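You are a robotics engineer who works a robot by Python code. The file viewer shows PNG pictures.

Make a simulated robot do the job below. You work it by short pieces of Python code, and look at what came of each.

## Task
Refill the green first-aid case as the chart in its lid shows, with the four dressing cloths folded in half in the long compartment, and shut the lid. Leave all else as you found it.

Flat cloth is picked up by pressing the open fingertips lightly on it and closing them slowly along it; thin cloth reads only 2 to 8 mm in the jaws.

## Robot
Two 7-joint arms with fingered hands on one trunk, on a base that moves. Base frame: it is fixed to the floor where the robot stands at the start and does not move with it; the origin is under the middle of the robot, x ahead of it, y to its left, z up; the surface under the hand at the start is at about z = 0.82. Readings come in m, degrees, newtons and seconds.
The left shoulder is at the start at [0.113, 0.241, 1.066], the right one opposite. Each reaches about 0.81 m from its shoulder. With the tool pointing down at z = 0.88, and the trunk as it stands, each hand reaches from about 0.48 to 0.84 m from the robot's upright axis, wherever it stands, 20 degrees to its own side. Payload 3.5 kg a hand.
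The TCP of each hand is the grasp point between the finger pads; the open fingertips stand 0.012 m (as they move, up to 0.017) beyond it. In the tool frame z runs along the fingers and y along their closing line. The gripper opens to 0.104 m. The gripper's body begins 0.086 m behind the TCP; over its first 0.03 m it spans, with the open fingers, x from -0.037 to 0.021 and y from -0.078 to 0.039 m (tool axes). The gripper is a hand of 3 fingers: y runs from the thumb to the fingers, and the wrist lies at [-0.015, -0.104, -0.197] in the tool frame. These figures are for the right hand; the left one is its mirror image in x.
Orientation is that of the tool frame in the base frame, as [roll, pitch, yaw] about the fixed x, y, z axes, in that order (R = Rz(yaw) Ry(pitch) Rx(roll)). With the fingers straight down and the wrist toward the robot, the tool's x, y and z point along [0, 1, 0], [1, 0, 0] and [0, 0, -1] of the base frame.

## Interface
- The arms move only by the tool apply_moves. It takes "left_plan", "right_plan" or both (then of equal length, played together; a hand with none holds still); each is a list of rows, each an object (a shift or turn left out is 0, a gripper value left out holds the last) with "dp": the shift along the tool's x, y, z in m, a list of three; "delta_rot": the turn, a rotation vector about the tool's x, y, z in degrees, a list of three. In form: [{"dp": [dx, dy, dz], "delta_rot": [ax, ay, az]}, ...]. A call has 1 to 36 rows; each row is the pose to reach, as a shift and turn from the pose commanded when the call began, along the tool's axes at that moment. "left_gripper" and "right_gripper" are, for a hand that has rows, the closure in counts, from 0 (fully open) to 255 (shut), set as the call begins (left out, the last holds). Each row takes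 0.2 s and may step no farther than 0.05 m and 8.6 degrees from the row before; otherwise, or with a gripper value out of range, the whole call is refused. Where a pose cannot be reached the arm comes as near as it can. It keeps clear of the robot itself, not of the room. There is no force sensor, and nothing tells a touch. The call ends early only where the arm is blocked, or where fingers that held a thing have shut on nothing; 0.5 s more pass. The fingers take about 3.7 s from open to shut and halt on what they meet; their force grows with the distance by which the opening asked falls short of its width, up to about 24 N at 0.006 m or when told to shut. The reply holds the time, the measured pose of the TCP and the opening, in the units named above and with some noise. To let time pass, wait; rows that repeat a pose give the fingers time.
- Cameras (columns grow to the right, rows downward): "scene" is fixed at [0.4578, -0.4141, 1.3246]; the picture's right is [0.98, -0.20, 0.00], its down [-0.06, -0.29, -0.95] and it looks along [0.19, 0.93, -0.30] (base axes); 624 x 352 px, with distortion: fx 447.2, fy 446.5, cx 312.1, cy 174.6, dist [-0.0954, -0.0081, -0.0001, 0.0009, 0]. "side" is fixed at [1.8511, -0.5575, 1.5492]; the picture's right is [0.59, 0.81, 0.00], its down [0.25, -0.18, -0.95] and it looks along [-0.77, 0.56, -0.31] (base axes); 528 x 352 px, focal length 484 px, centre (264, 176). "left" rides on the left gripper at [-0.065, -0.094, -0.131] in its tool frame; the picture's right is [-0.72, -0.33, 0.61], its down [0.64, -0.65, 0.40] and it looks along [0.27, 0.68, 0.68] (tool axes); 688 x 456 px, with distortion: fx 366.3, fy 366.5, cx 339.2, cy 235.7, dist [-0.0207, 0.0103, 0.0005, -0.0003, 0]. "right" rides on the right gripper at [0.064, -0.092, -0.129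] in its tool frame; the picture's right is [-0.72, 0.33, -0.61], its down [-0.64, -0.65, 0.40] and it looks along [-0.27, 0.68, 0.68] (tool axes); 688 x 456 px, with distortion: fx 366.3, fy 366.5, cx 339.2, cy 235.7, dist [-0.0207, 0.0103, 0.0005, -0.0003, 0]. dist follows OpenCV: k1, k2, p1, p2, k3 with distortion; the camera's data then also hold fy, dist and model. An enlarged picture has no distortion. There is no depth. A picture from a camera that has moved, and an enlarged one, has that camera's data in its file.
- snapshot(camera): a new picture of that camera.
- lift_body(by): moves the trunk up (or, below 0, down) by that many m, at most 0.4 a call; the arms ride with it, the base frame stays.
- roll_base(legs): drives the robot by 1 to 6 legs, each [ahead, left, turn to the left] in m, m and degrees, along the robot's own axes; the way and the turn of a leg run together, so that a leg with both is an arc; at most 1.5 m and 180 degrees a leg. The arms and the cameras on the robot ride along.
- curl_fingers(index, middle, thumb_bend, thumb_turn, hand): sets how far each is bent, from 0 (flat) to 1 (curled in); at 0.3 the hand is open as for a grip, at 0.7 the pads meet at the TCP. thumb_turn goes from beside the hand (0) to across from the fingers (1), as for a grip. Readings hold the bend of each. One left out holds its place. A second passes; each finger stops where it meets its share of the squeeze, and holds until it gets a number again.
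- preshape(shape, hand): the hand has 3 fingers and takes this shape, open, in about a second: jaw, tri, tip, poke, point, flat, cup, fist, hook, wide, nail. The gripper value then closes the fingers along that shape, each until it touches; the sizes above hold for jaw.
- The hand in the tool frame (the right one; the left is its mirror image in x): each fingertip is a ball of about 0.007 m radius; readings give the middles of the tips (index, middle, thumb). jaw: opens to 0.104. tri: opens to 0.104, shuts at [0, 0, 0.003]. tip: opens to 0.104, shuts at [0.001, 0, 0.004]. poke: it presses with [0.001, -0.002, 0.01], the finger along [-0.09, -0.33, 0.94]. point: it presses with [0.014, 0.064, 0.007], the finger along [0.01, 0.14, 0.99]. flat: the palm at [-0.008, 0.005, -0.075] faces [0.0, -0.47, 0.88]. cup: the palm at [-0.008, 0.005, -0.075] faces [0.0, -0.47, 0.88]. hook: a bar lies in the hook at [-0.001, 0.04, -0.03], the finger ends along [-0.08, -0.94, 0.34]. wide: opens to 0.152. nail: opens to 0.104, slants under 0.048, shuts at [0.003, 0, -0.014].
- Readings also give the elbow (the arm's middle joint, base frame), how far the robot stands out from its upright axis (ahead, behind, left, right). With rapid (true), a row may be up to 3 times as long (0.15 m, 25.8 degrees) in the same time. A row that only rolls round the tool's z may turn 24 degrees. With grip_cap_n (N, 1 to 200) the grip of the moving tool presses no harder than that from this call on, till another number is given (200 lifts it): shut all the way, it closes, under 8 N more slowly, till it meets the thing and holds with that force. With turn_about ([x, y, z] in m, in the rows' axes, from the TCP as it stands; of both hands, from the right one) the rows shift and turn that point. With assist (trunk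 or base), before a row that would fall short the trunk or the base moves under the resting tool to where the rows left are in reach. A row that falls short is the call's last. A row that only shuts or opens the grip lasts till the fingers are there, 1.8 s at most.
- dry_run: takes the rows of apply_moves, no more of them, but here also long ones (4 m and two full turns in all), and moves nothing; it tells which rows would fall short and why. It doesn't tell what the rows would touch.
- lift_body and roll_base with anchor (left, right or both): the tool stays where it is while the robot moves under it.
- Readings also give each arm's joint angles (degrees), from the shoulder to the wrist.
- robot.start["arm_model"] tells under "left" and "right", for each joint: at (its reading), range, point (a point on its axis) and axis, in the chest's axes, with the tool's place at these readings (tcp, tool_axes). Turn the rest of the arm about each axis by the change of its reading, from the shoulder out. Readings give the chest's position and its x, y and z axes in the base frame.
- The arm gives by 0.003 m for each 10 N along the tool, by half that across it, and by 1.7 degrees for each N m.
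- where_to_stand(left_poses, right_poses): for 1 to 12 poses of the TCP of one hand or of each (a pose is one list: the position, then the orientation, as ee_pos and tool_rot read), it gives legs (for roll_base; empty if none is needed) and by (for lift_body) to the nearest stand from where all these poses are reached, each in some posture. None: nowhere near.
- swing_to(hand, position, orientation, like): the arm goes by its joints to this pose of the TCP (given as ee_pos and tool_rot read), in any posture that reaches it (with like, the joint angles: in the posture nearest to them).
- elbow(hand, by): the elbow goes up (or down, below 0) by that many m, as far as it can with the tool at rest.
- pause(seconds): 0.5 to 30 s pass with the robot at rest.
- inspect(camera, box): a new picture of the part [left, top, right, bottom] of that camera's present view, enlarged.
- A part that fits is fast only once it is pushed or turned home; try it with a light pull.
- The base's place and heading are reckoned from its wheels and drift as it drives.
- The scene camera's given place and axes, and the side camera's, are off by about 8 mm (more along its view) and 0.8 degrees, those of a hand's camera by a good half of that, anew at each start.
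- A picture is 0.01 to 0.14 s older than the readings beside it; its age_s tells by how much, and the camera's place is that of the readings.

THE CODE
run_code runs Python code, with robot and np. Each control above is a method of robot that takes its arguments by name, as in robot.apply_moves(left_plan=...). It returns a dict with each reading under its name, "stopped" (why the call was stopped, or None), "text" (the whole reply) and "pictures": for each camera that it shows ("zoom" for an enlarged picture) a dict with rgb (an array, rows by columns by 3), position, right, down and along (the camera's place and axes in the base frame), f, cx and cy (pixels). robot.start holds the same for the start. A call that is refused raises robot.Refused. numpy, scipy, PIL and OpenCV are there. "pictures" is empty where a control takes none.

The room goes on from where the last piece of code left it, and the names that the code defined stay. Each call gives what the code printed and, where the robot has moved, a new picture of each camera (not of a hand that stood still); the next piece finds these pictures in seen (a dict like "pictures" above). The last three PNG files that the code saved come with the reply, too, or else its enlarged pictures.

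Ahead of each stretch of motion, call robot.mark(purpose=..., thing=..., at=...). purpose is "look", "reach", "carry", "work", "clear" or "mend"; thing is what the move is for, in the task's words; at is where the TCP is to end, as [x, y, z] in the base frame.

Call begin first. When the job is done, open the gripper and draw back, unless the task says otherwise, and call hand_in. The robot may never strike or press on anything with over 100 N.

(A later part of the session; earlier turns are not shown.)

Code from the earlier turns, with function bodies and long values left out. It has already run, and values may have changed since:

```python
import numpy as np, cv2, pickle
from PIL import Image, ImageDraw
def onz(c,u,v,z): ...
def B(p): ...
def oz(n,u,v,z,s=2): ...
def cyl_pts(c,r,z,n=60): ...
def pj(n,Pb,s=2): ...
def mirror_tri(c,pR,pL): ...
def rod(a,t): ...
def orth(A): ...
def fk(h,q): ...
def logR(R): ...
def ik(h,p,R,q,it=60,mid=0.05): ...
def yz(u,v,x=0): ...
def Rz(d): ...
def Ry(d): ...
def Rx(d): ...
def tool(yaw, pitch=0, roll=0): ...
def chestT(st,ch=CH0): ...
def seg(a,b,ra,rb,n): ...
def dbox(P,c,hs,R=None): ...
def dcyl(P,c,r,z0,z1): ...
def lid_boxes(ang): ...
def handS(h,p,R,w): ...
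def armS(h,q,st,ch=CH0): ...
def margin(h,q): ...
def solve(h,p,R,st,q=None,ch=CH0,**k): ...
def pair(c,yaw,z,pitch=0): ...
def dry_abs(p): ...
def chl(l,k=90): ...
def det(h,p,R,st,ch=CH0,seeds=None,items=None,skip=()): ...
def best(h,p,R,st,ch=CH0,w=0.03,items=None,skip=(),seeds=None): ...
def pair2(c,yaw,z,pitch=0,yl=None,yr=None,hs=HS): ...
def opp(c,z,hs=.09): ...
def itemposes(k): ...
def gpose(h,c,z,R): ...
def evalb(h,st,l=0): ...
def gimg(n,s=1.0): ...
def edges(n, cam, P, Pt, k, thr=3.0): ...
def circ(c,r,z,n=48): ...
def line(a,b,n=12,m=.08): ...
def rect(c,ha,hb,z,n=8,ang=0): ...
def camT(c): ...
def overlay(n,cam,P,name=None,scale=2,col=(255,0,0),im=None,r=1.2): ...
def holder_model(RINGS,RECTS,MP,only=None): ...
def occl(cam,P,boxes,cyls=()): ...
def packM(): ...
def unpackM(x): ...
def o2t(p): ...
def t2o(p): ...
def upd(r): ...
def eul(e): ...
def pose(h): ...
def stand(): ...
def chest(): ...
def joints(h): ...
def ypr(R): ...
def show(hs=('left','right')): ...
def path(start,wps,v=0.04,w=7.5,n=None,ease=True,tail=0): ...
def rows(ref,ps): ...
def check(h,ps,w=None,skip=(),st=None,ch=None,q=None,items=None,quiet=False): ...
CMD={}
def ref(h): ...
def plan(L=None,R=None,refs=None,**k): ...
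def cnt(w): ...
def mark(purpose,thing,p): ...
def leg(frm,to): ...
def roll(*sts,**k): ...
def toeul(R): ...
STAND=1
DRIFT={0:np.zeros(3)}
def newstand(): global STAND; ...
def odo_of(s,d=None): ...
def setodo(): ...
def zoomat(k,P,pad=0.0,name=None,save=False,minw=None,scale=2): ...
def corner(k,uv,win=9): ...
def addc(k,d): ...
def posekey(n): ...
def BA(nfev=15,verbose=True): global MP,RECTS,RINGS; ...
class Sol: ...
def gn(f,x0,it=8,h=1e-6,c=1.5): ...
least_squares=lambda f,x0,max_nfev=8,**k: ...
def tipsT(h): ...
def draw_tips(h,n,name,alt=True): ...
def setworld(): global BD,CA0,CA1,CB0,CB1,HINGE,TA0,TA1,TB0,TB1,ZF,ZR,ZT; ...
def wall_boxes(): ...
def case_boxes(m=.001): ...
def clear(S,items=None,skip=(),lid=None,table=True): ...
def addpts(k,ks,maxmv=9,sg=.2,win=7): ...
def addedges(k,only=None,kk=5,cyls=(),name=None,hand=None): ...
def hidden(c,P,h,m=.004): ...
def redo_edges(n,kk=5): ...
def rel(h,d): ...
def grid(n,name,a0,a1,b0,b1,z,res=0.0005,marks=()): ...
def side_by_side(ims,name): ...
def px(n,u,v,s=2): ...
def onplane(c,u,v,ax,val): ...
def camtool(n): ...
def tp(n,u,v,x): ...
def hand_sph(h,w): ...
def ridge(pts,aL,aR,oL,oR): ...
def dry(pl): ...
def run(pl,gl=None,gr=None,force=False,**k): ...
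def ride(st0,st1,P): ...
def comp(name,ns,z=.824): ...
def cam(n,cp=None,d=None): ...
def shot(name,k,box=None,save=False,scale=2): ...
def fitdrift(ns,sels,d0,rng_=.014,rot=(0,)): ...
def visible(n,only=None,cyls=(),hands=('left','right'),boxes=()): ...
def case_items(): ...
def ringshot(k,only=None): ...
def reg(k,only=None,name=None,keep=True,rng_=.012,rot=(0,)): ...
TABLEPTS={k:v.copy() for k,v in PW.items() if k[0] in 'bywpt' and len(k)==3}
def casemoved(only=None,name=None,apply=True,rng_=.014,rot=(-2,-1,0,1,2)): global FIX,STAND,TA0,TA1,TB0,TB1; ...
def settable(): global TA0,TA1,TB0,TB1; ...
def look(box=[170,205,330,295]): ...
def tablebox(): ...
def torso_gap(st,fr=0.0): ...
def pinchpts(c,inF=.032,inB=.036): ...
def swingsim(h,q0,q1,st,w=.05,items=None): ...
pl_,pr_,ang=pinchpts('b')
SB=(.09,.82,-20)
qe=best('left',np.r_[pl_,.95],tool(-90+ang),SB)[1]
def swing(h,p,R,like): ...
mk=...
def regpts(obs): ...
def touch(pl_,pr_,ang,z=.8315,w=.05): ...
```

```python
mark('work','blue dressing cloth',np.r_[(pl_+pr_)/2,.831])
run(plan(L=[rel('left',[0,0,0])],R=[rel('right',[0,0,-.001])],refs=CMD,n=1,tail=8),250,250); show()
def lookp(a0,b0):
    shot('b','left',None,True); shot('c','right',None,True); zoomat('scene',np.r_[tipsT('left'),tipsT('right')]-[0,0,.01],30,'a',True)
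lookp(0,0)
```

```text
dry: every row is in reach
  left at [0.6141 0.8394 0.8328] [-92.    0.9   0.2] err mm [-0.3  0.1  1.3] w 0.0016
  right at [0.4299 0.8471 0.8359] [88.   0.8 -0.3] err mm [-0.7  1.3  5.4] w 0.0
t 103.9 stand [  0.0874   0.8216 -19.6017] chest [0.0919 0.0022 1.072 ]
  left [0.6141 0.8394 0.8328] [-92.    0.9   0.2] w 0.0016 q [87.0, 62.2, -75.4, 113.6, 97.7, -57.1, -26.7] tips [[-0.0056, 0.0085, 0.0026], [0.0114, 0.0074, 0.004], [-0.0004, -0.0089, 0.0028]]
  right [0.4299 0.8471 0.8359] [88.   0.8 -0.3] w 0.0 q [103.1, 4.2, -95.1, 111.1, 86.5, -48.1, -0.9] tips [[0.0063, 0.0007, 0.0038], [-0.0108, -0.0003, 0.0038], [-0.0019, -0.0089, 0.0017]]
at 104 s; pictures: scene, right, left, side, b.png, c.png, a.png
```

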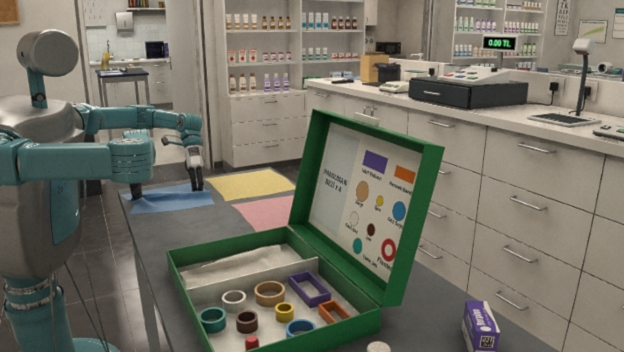

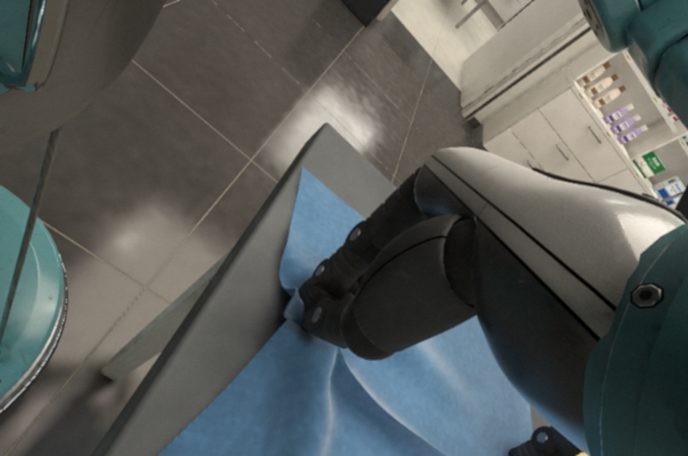

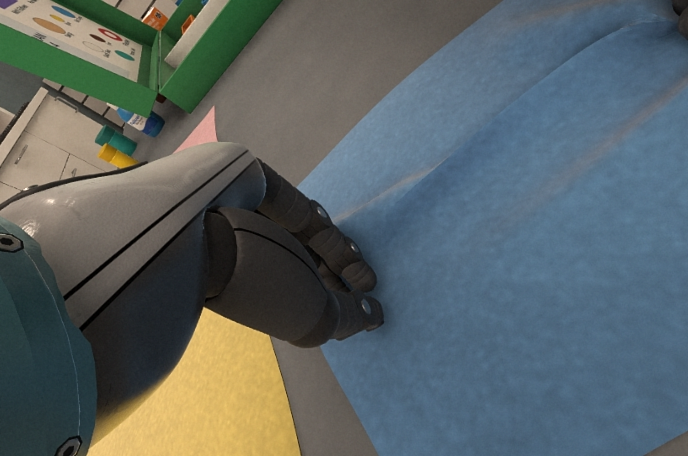

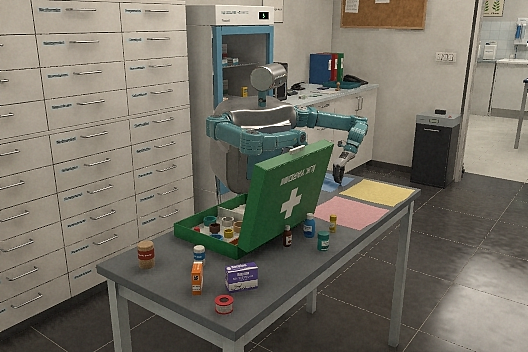

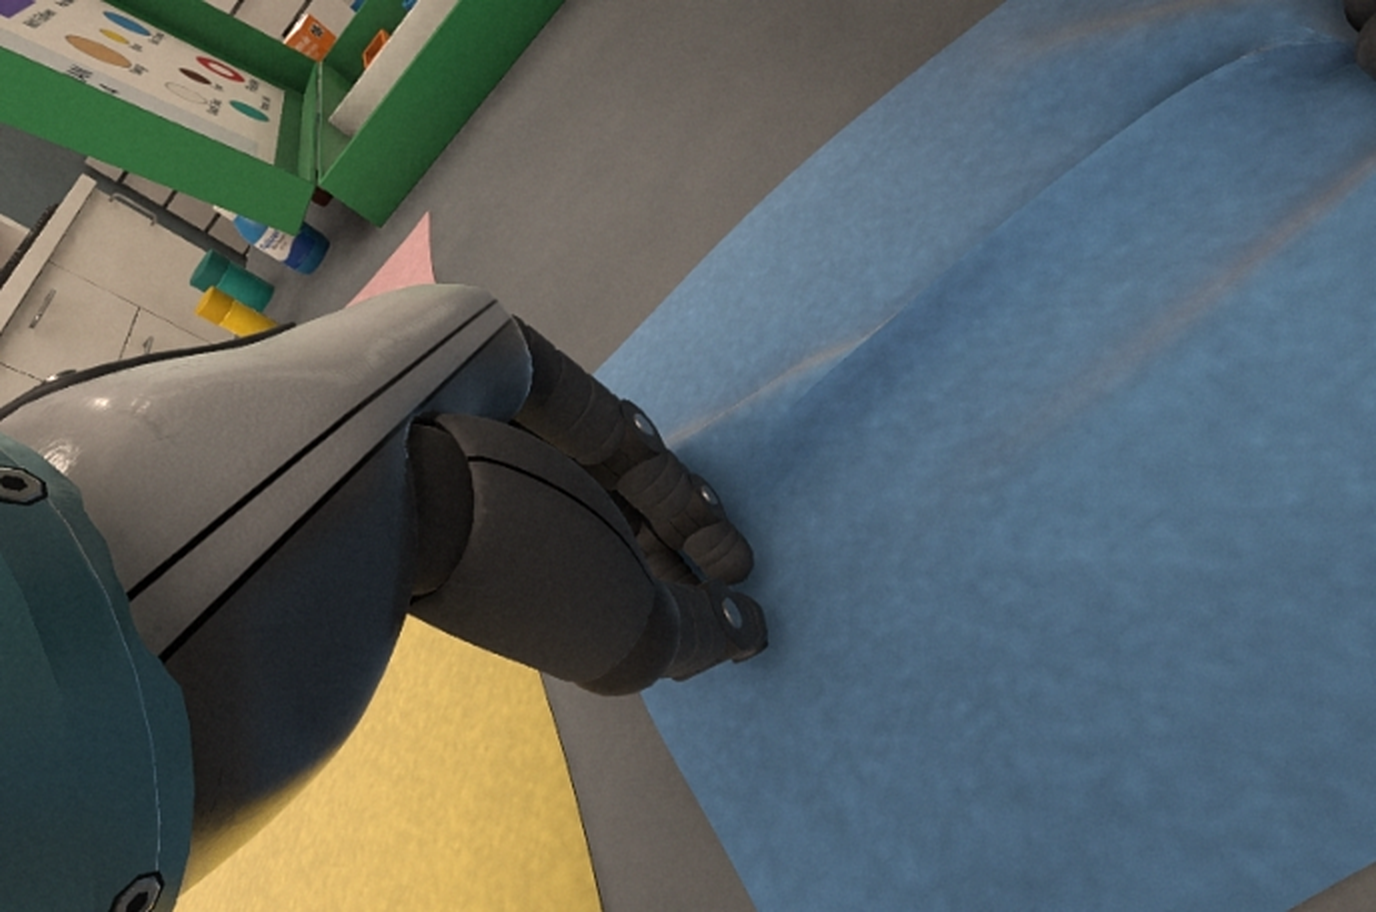

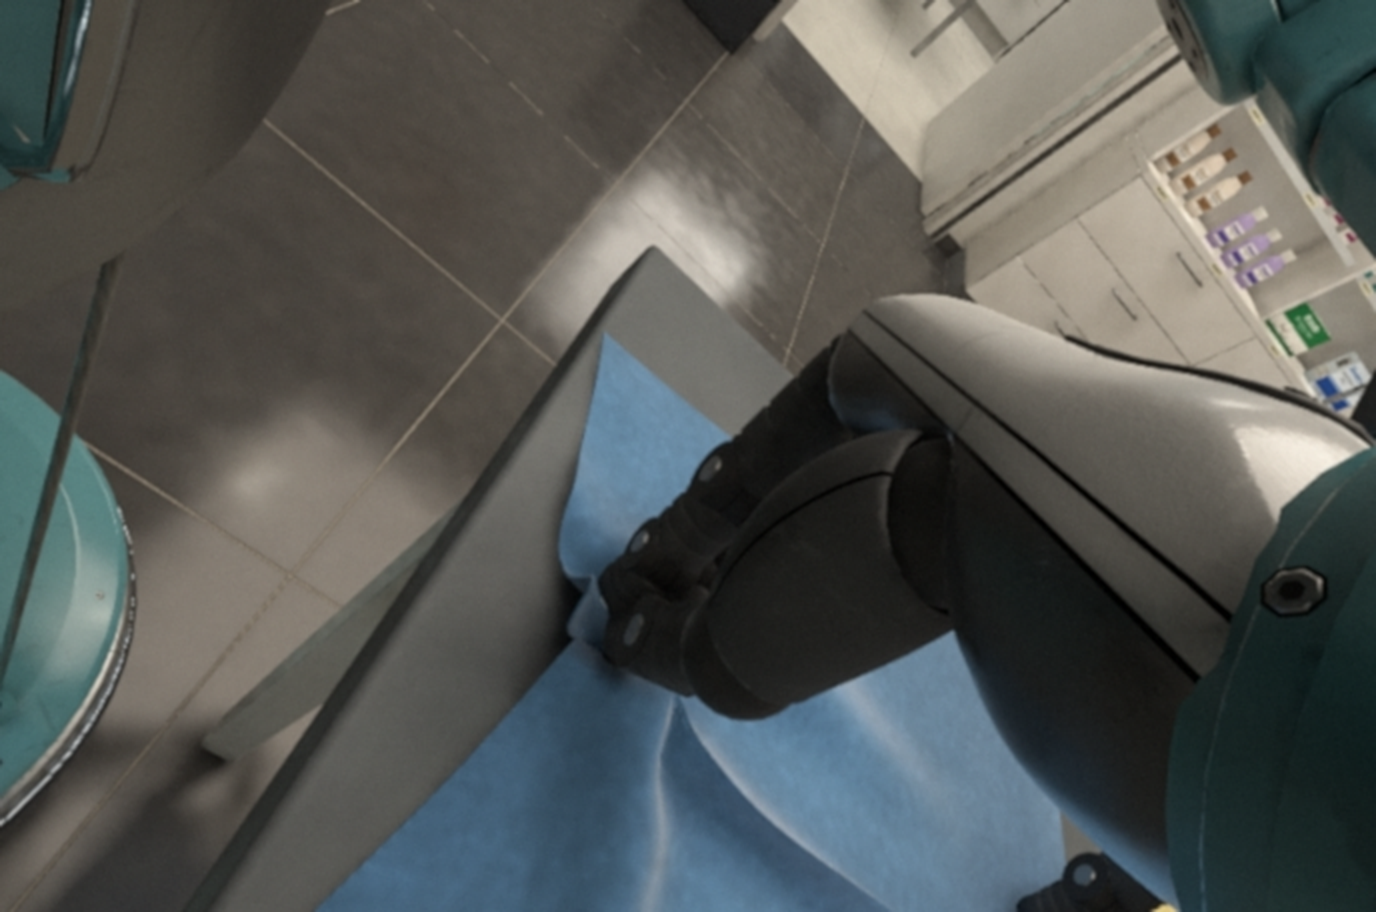

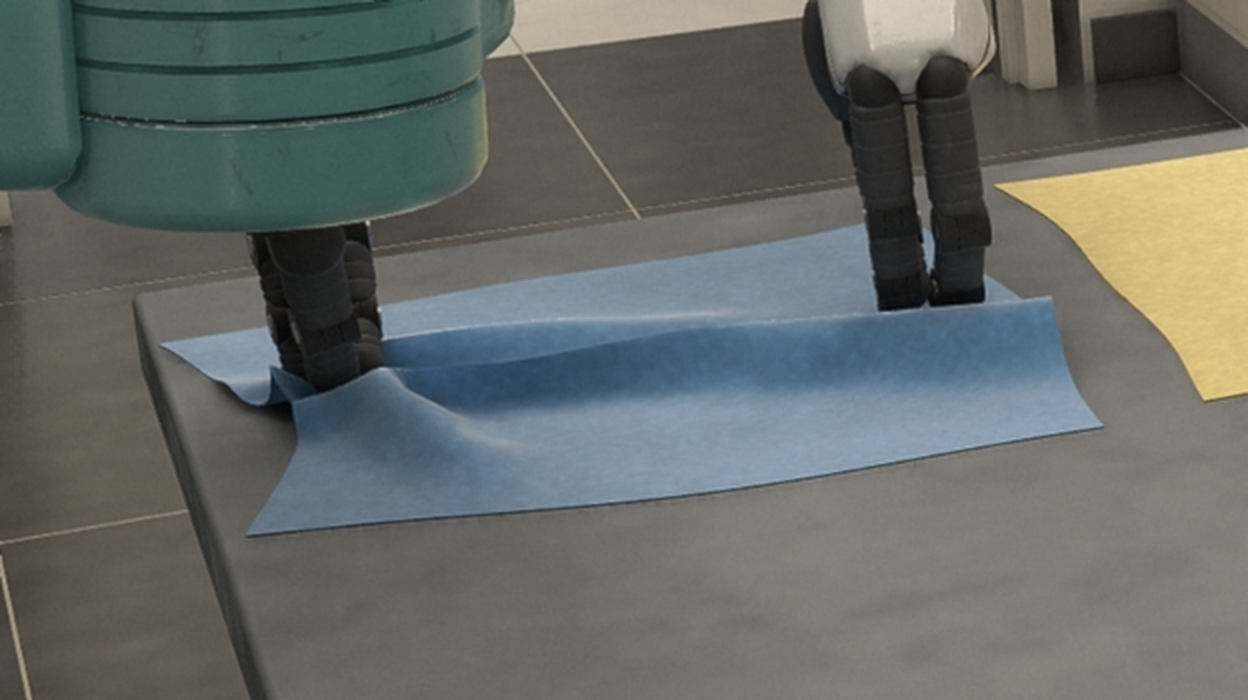

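```python
show('LR') if False else None
print(pose('left'), pose('right'))
```

```text
(array([0.6141, 0.8394, 0.8328]), array([[ 0.9994, -0.035 ,  0.0029],
       [-0.0349, -0.9993, -0.0158],
       [ 0.0035,  0.0157, -0.9999]])) (array([0.4299, 0.8471, 0.8359]), array([[-0.9994,  0.0349,  0.0057],
       [ 0.0349,  0.9993,  0.0138],
       [-0.0052,  0.014 , -0.9999]]))
at 104 s; pictures: none, as the robot has not moved
```

```python
lookp(0,0); show()
print(tipsT('left'),tipsT('right'))
print({k:v for k,v in TABLEPTS.items()})
```

```text
t 103.9 stand [  0.0874   0.8216 -19.6017] chest [0.0919 0.0022 1.072 ]
  left [0.6141 0.8394 0.8328] [-92.    0.9   0.2] w 0.0016 q [87.0, 62.2, -75.4, 113.6, 97.7, -57.1, -26.7] tips [[-0.0056, 0.0085, 0.0026], [0.0114, 0.0074, 0.004], [-0.0004, -0.0089, 0.0028]]
  right [0.4299 0.8471 0.8359] [88.   0.8 -0.3] w 0.0 q [103.1, 4.2, -95.1, 111.1, 86.5, -48.1, -0.9] tips [[0.0063, 0.0007, 0.0038], [-0.0108, -0.0003, 0.0038], [-0.0019, -0.0089, 0.0017]]
[[0.6083 0.8311 0.8303]
 [0.6253 0.8316 0.829 ]
 [0.6141 0.8483 0.8299]] [[0.4237 0.848  0.8321]
 [0.4407 0.8464 0.8322]
 [0.4315 0.8381 0.8341]]
{'bFL': array([0.4033, 0.9722, 0.8182]), 'bBL': array([0.6552, 0.9626, 0.8182]), 'bBR': array([0.6497, 0.7135, 0.818 ]), 'bFR': array([0.3979, 0.7215, 0.8179]), 'yFL': array([0.674 , 0.9698, 0.8181]), 'yBL': array([0.926 , 0.9711, 0.8177]), 'yFR': array([0.677 , 0.7204, 0.818 ]), 'wFL': array([0.4025, 0.6715, 0.818 ]), 'wBL': array([0.6549, 0.6722, 0.8179]), 'wFR': array([0.4061, 0.423 , 0.8182]), 'pFL': array([0.6818, 0.6845, 0.8178]), 'tFL': array([0.3838, 0.9899, 0.8172]), 'tBL': array([0.9431, 0.9953, 0.8177]), 'yBR': array([0.9292, 0.7212, 0.8179]), 'pBL': array([0.9343, 0.6765, 0.8183]), 'pBR': array([0.9283, 0.4273, 0.8182]), 'wBR':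 array([0.6582, 0.4231, 0.8181]), 'tBR': array([ 0.9573, -0.2961,  0.8171]), 'tFR': array([ 0.4005, -0.3027,  0.8171]), 'pFR': array([0.677 , 0.4347, 0.8181])}
at 104 s; pictures: b.png, c.png, a.png
```

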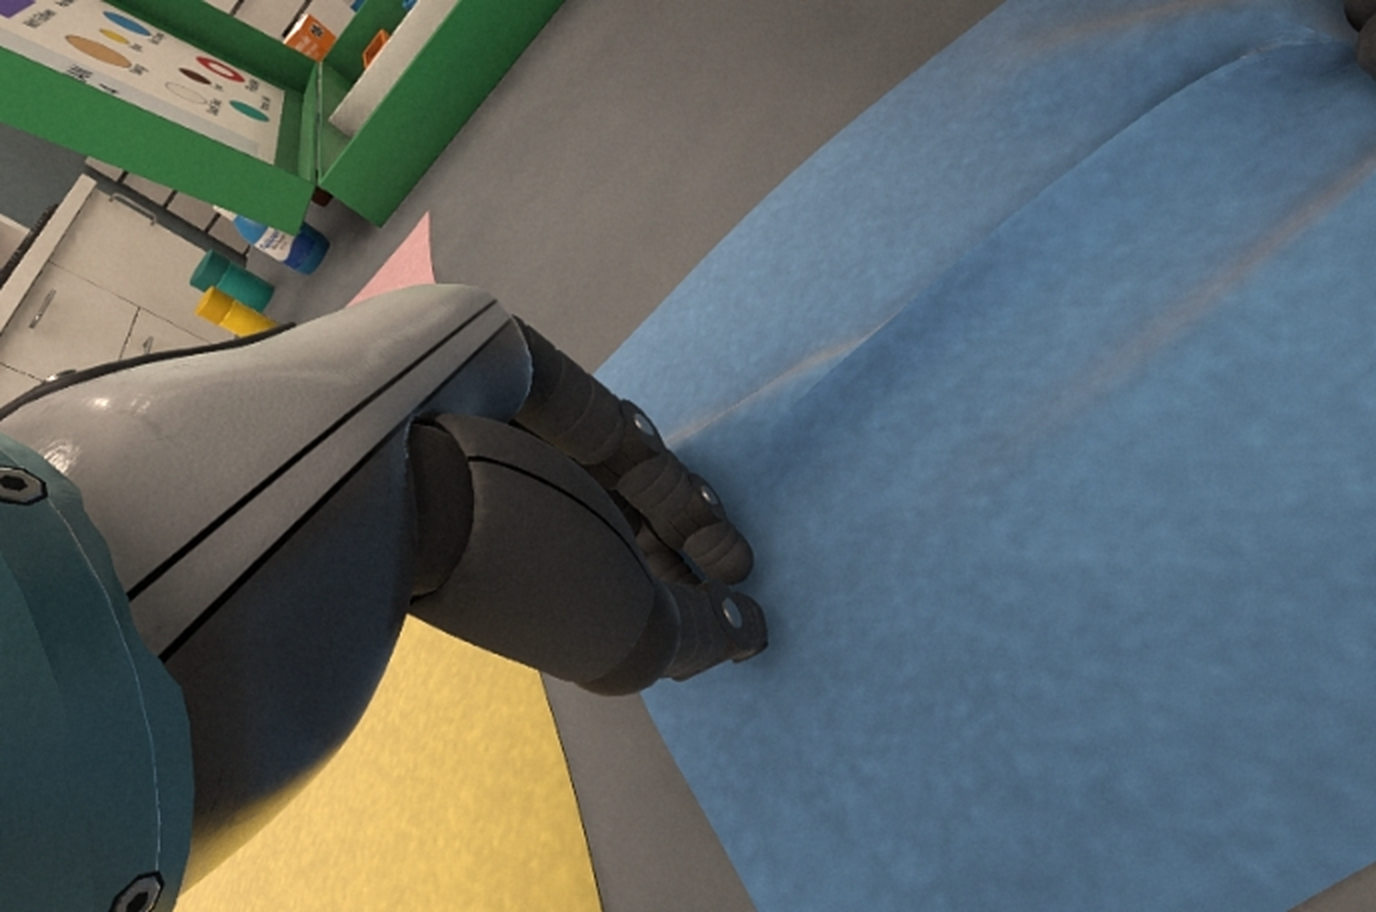

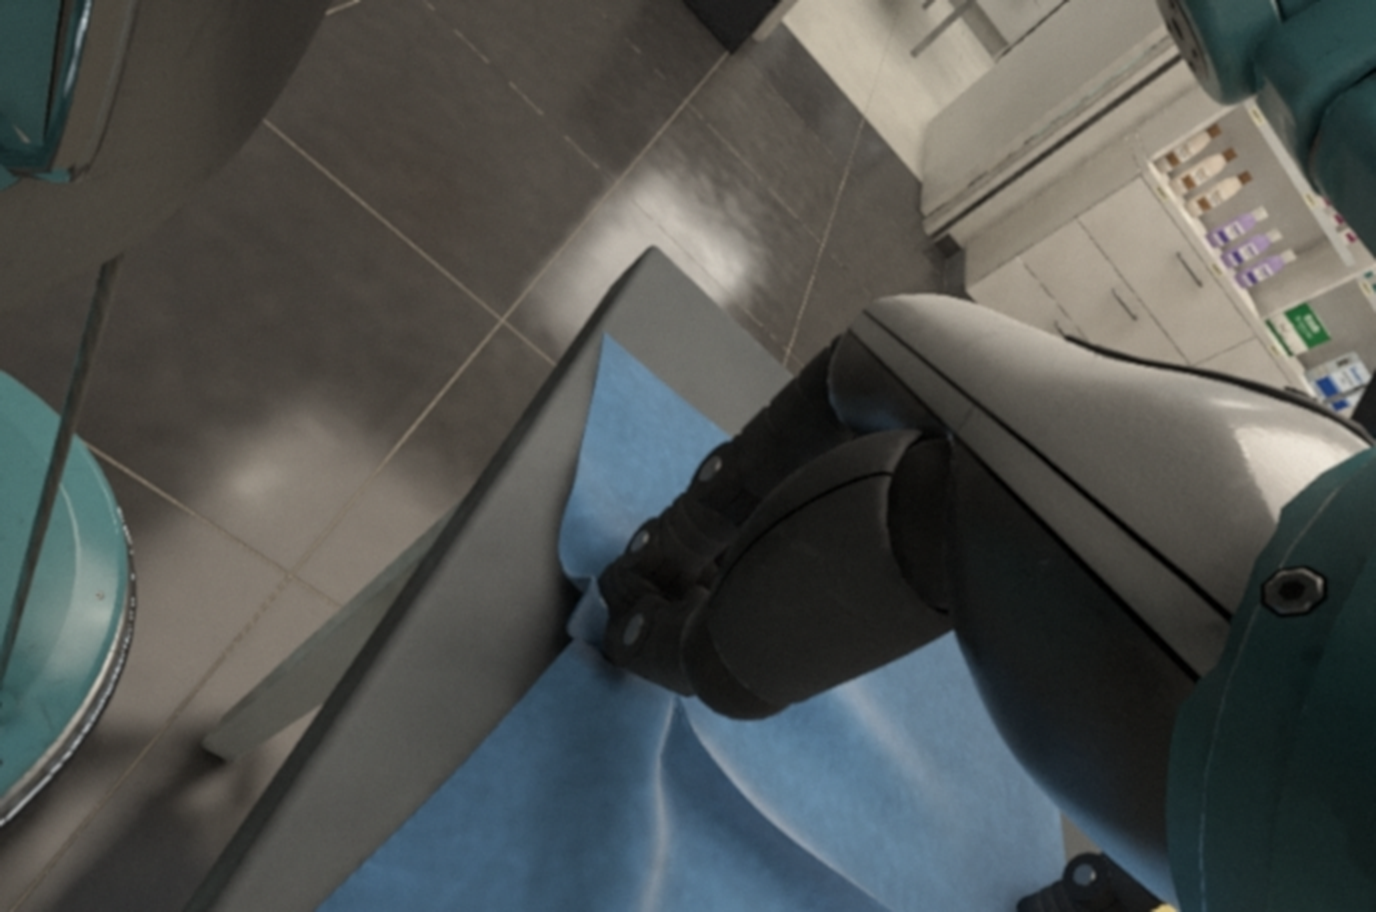

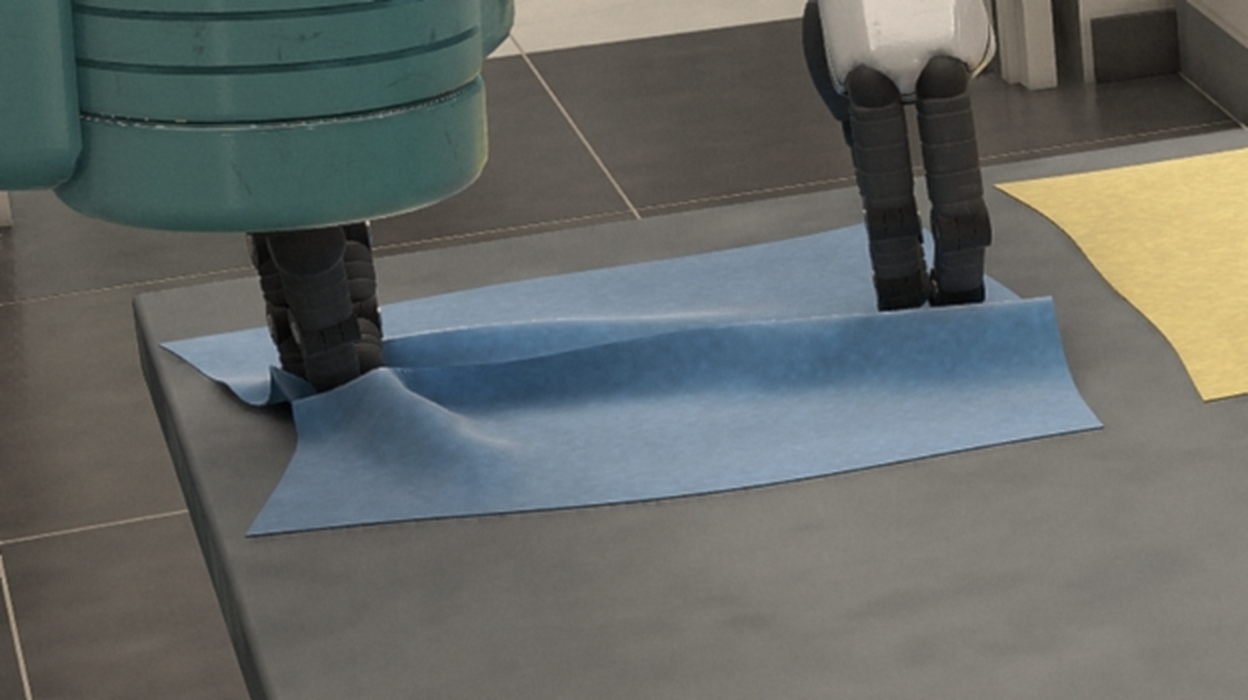

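```python
i1=grid('b',None,0.37,0.70,0.68,1.0,0.818,marks=[TABLEPTS[k] for k in('bFL','bBL','bBR','bFR')]+list(tipsT('left'))+list(tipsT('right')))
i2=grid('a',None,0.37,0.70,0.68,1.0,0.818,marks=[TABLEPTS[k] for k in('bFL','bBL','bBR','bFR')]+list(tipsT('left'))+list(tipsT('right')))
i3=grid('c',None,0.37,0.70,0.68,1.0,0.818,marks=[TABLEPTS[k] for k in('bFL','bBL','bBR','bFR')]+list(tipsT('left'))+list(tipsT('right')))
W=Image.new('RGB',(i1.width*3,i1.height)); [W.paste(x,(i*i1.width,0)) for i,x in enumerate((i1,i2,i3))]; W.save('d.png')
shot('s','side',None,True)
zoomat('side',np.r_[tipsT('left'),tipsT('right')]-[0,0,.01],20,'s2',True)
```

```text
at 104 s; pictures: d.png, s.png, s2.png
```

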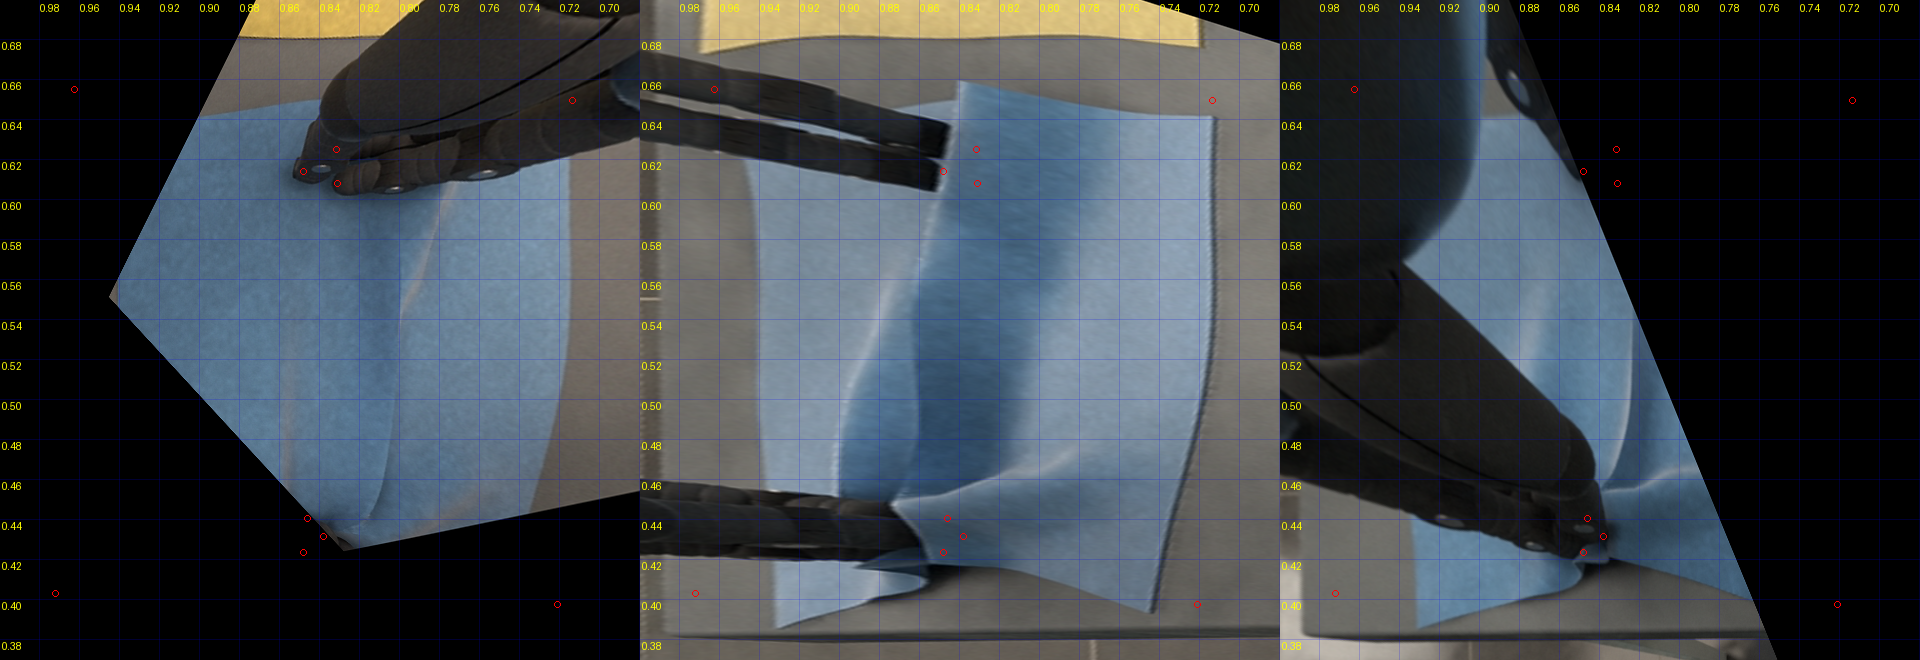

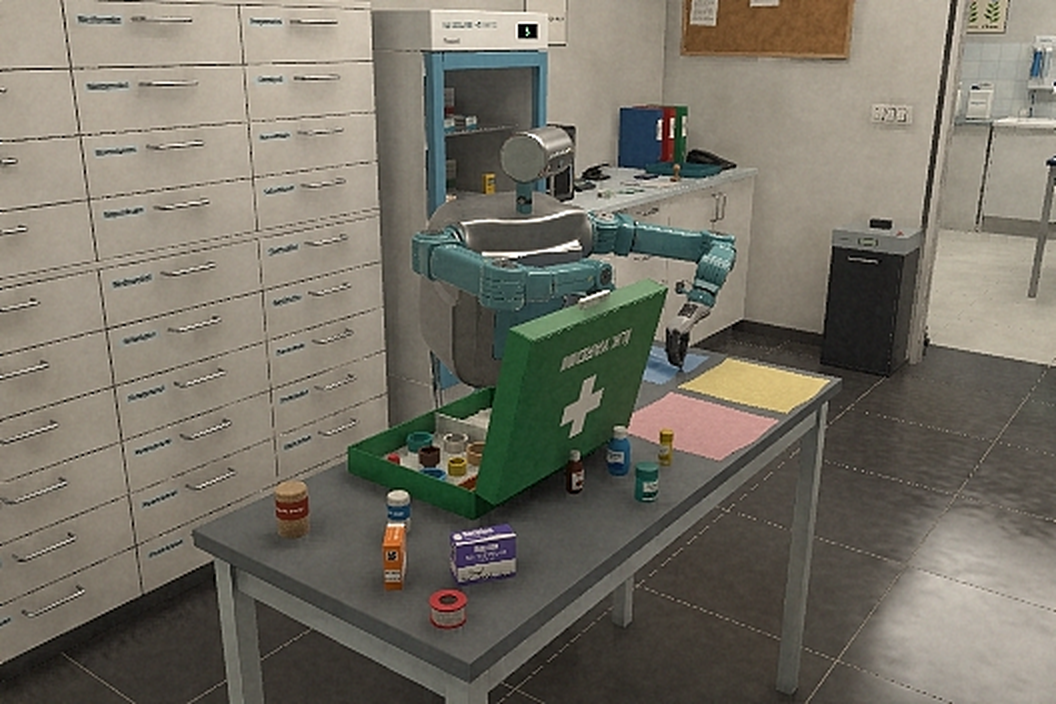

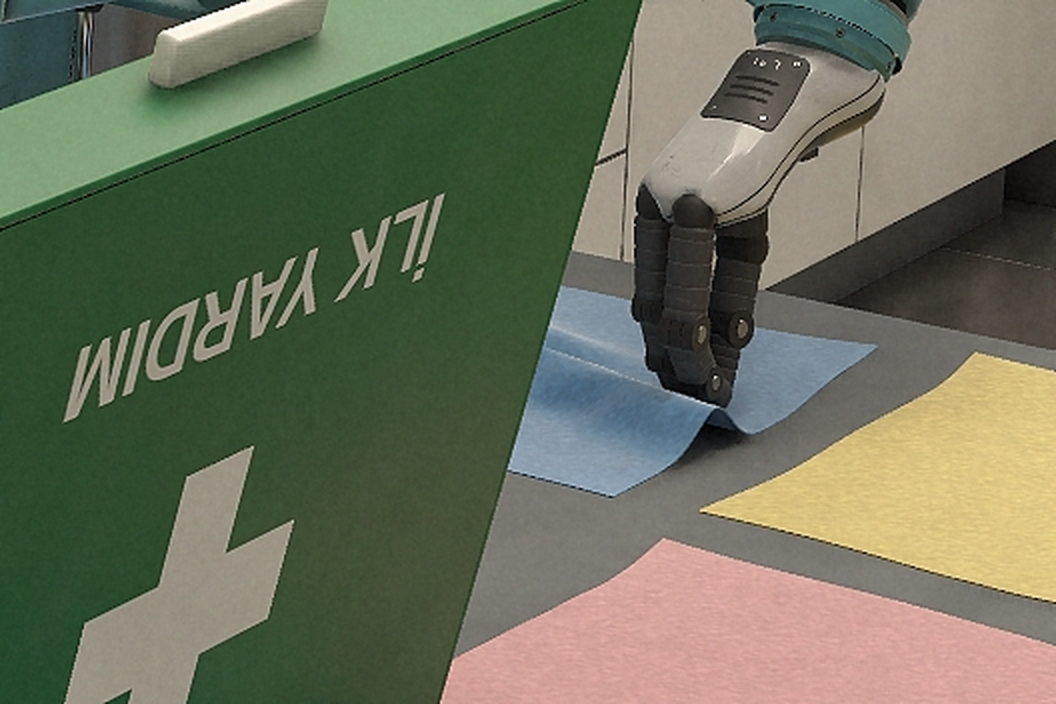

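```python
shot('c','right',[240,250,400,356],True)
zoomat('scene',tipsT('right')-[0,0,.005],12,'a',True,minw=70)
shot('b','left',[590,0,688,65],True)
```

```text
at 104 s; pictures: c.png, a.png, b.png
```

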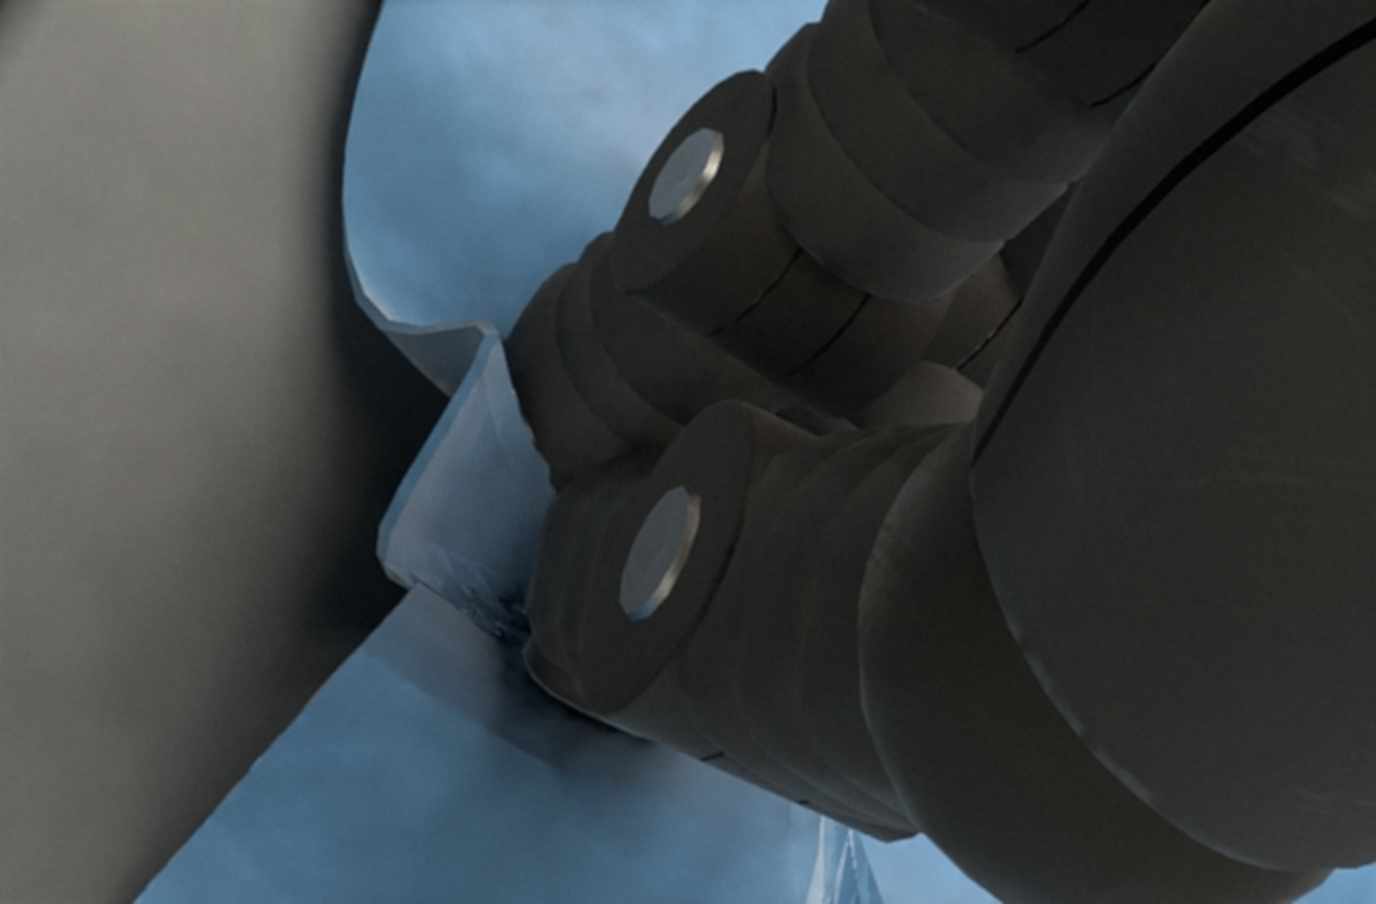

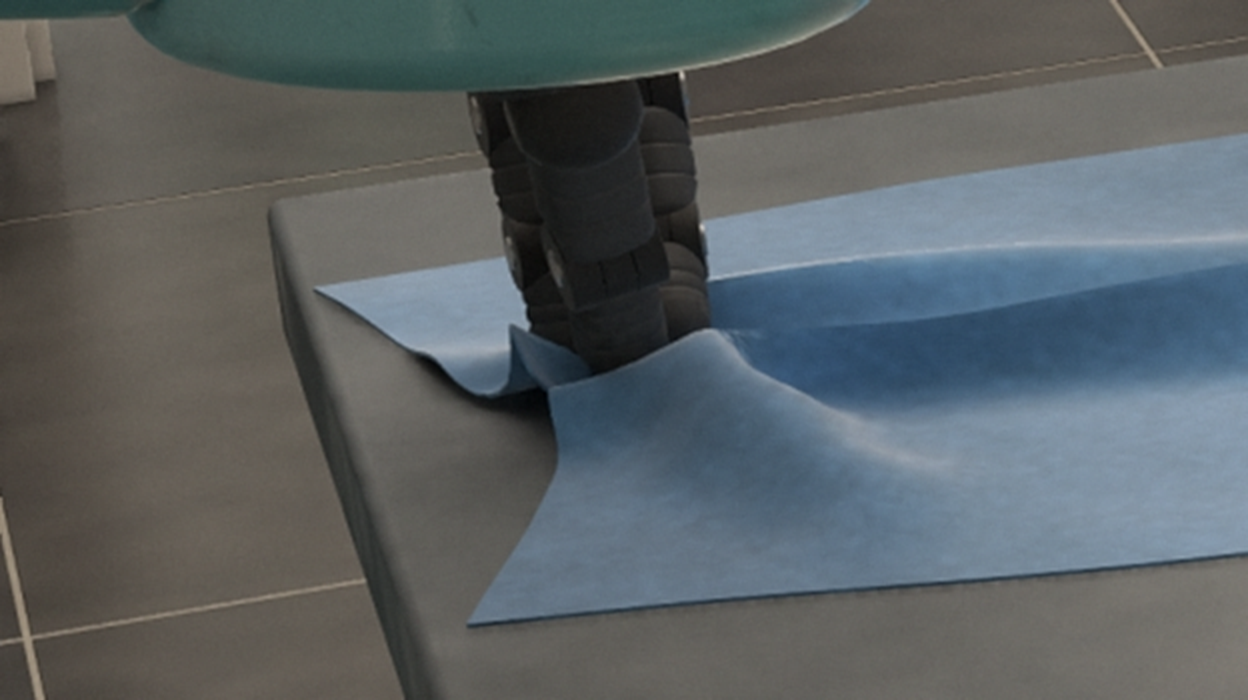

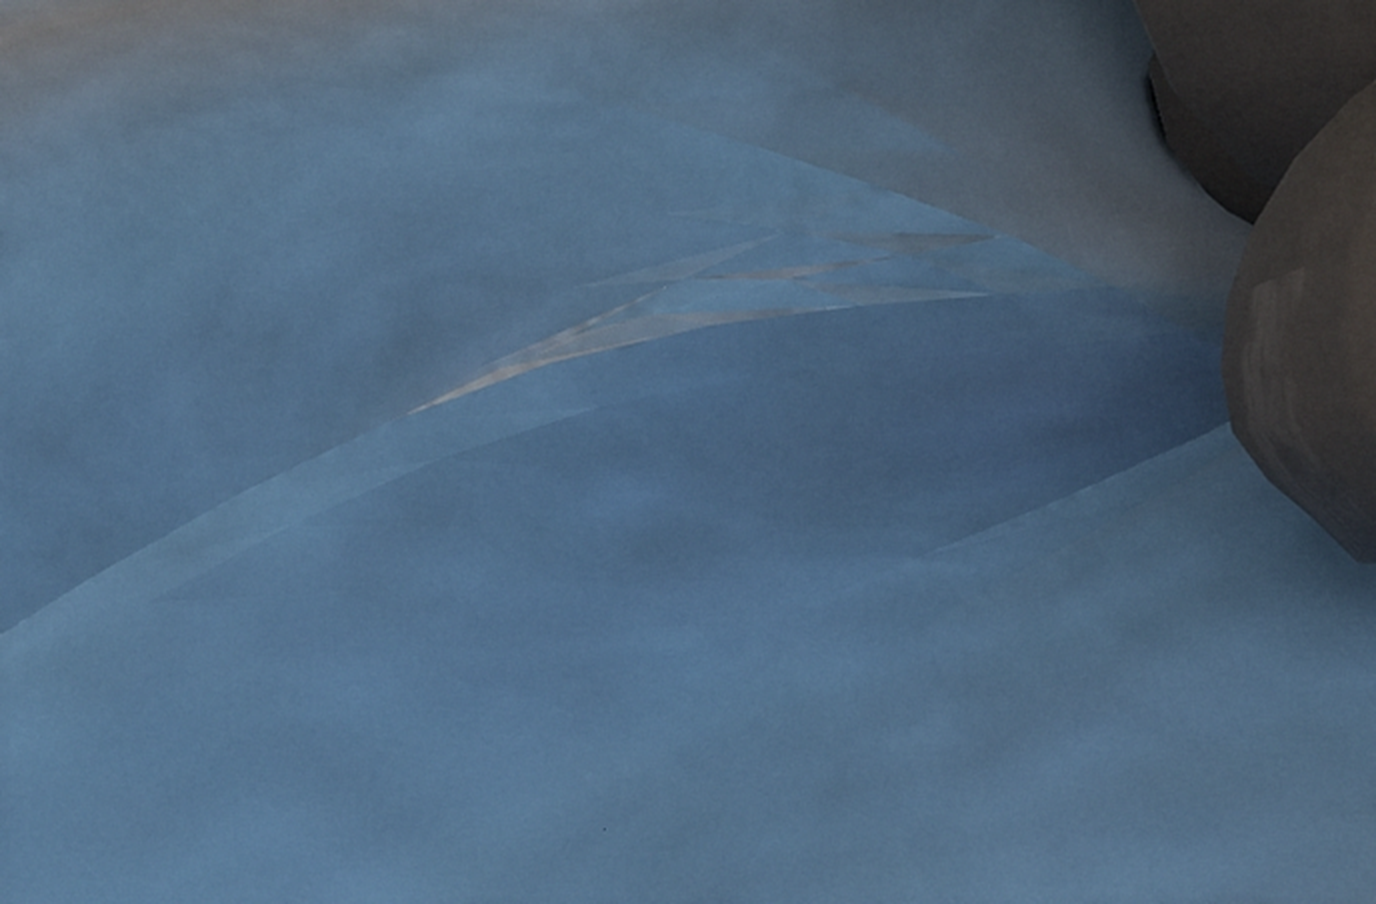

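```python
pL,RL=CMD['left']; pR,RR=CMD['right']; print(pL,pR)
mark('mend','blue dressing cloth',pR)
pl=plan(L=[(np.r_[pL[:2],.8315],RL)],R=[(np.r_[pR[:2],.8318],tool(88,.3))],refs=CMD,n=7,ease=False)
run(pl,cnt(.052),cnt(.052)); show(); lookp(0,0)
```

```text
[0.6145 0.8394 0.8315] [0.4306 0.8458 0.8305]
  dry: every row is in reach
  left at [0.6143 0.8391 0.8329] [-92.1   0.8   0.2] err mm [-0.1 -0.3  1.4] w 0.0522
  right at [0.4297 0.8456 0.8322] [88.   0.6 -0.1] err mm [-0.9 -0.2  0.4] w 0.055
t 106.6 stand [  0.0874   0.8216 -19.6017] chest [0.0924 0.0021 1.0719]
  left [0.6143 0.8391 0.8329] [-92.1   0.8   0.2] w 0.0522 q [87.1, 62.1, -75.4, 113.6, 97.6, -57.3, -26.6] tips [[-0.006, 0.0335, 0.0031], [0.0107, 0.0329, 0.0043], [-0.0004, -0.0338, 0.0027]]
  right [0.4297 0.8456 0.8322] [88.   0.6 -0.1] w 0.055 q [102.8, 4.3, -95.5, 111.1, 86.3, -48.0, -0.9] tips [[0.0052, 0.0348, 0.0036], [-0.0107, 0.0316, 0.0036], [0.0004, -0.0373, 0.0029]]
at 107 s; pictures: scene, right, left, side, b.png, c.png, a.png
```

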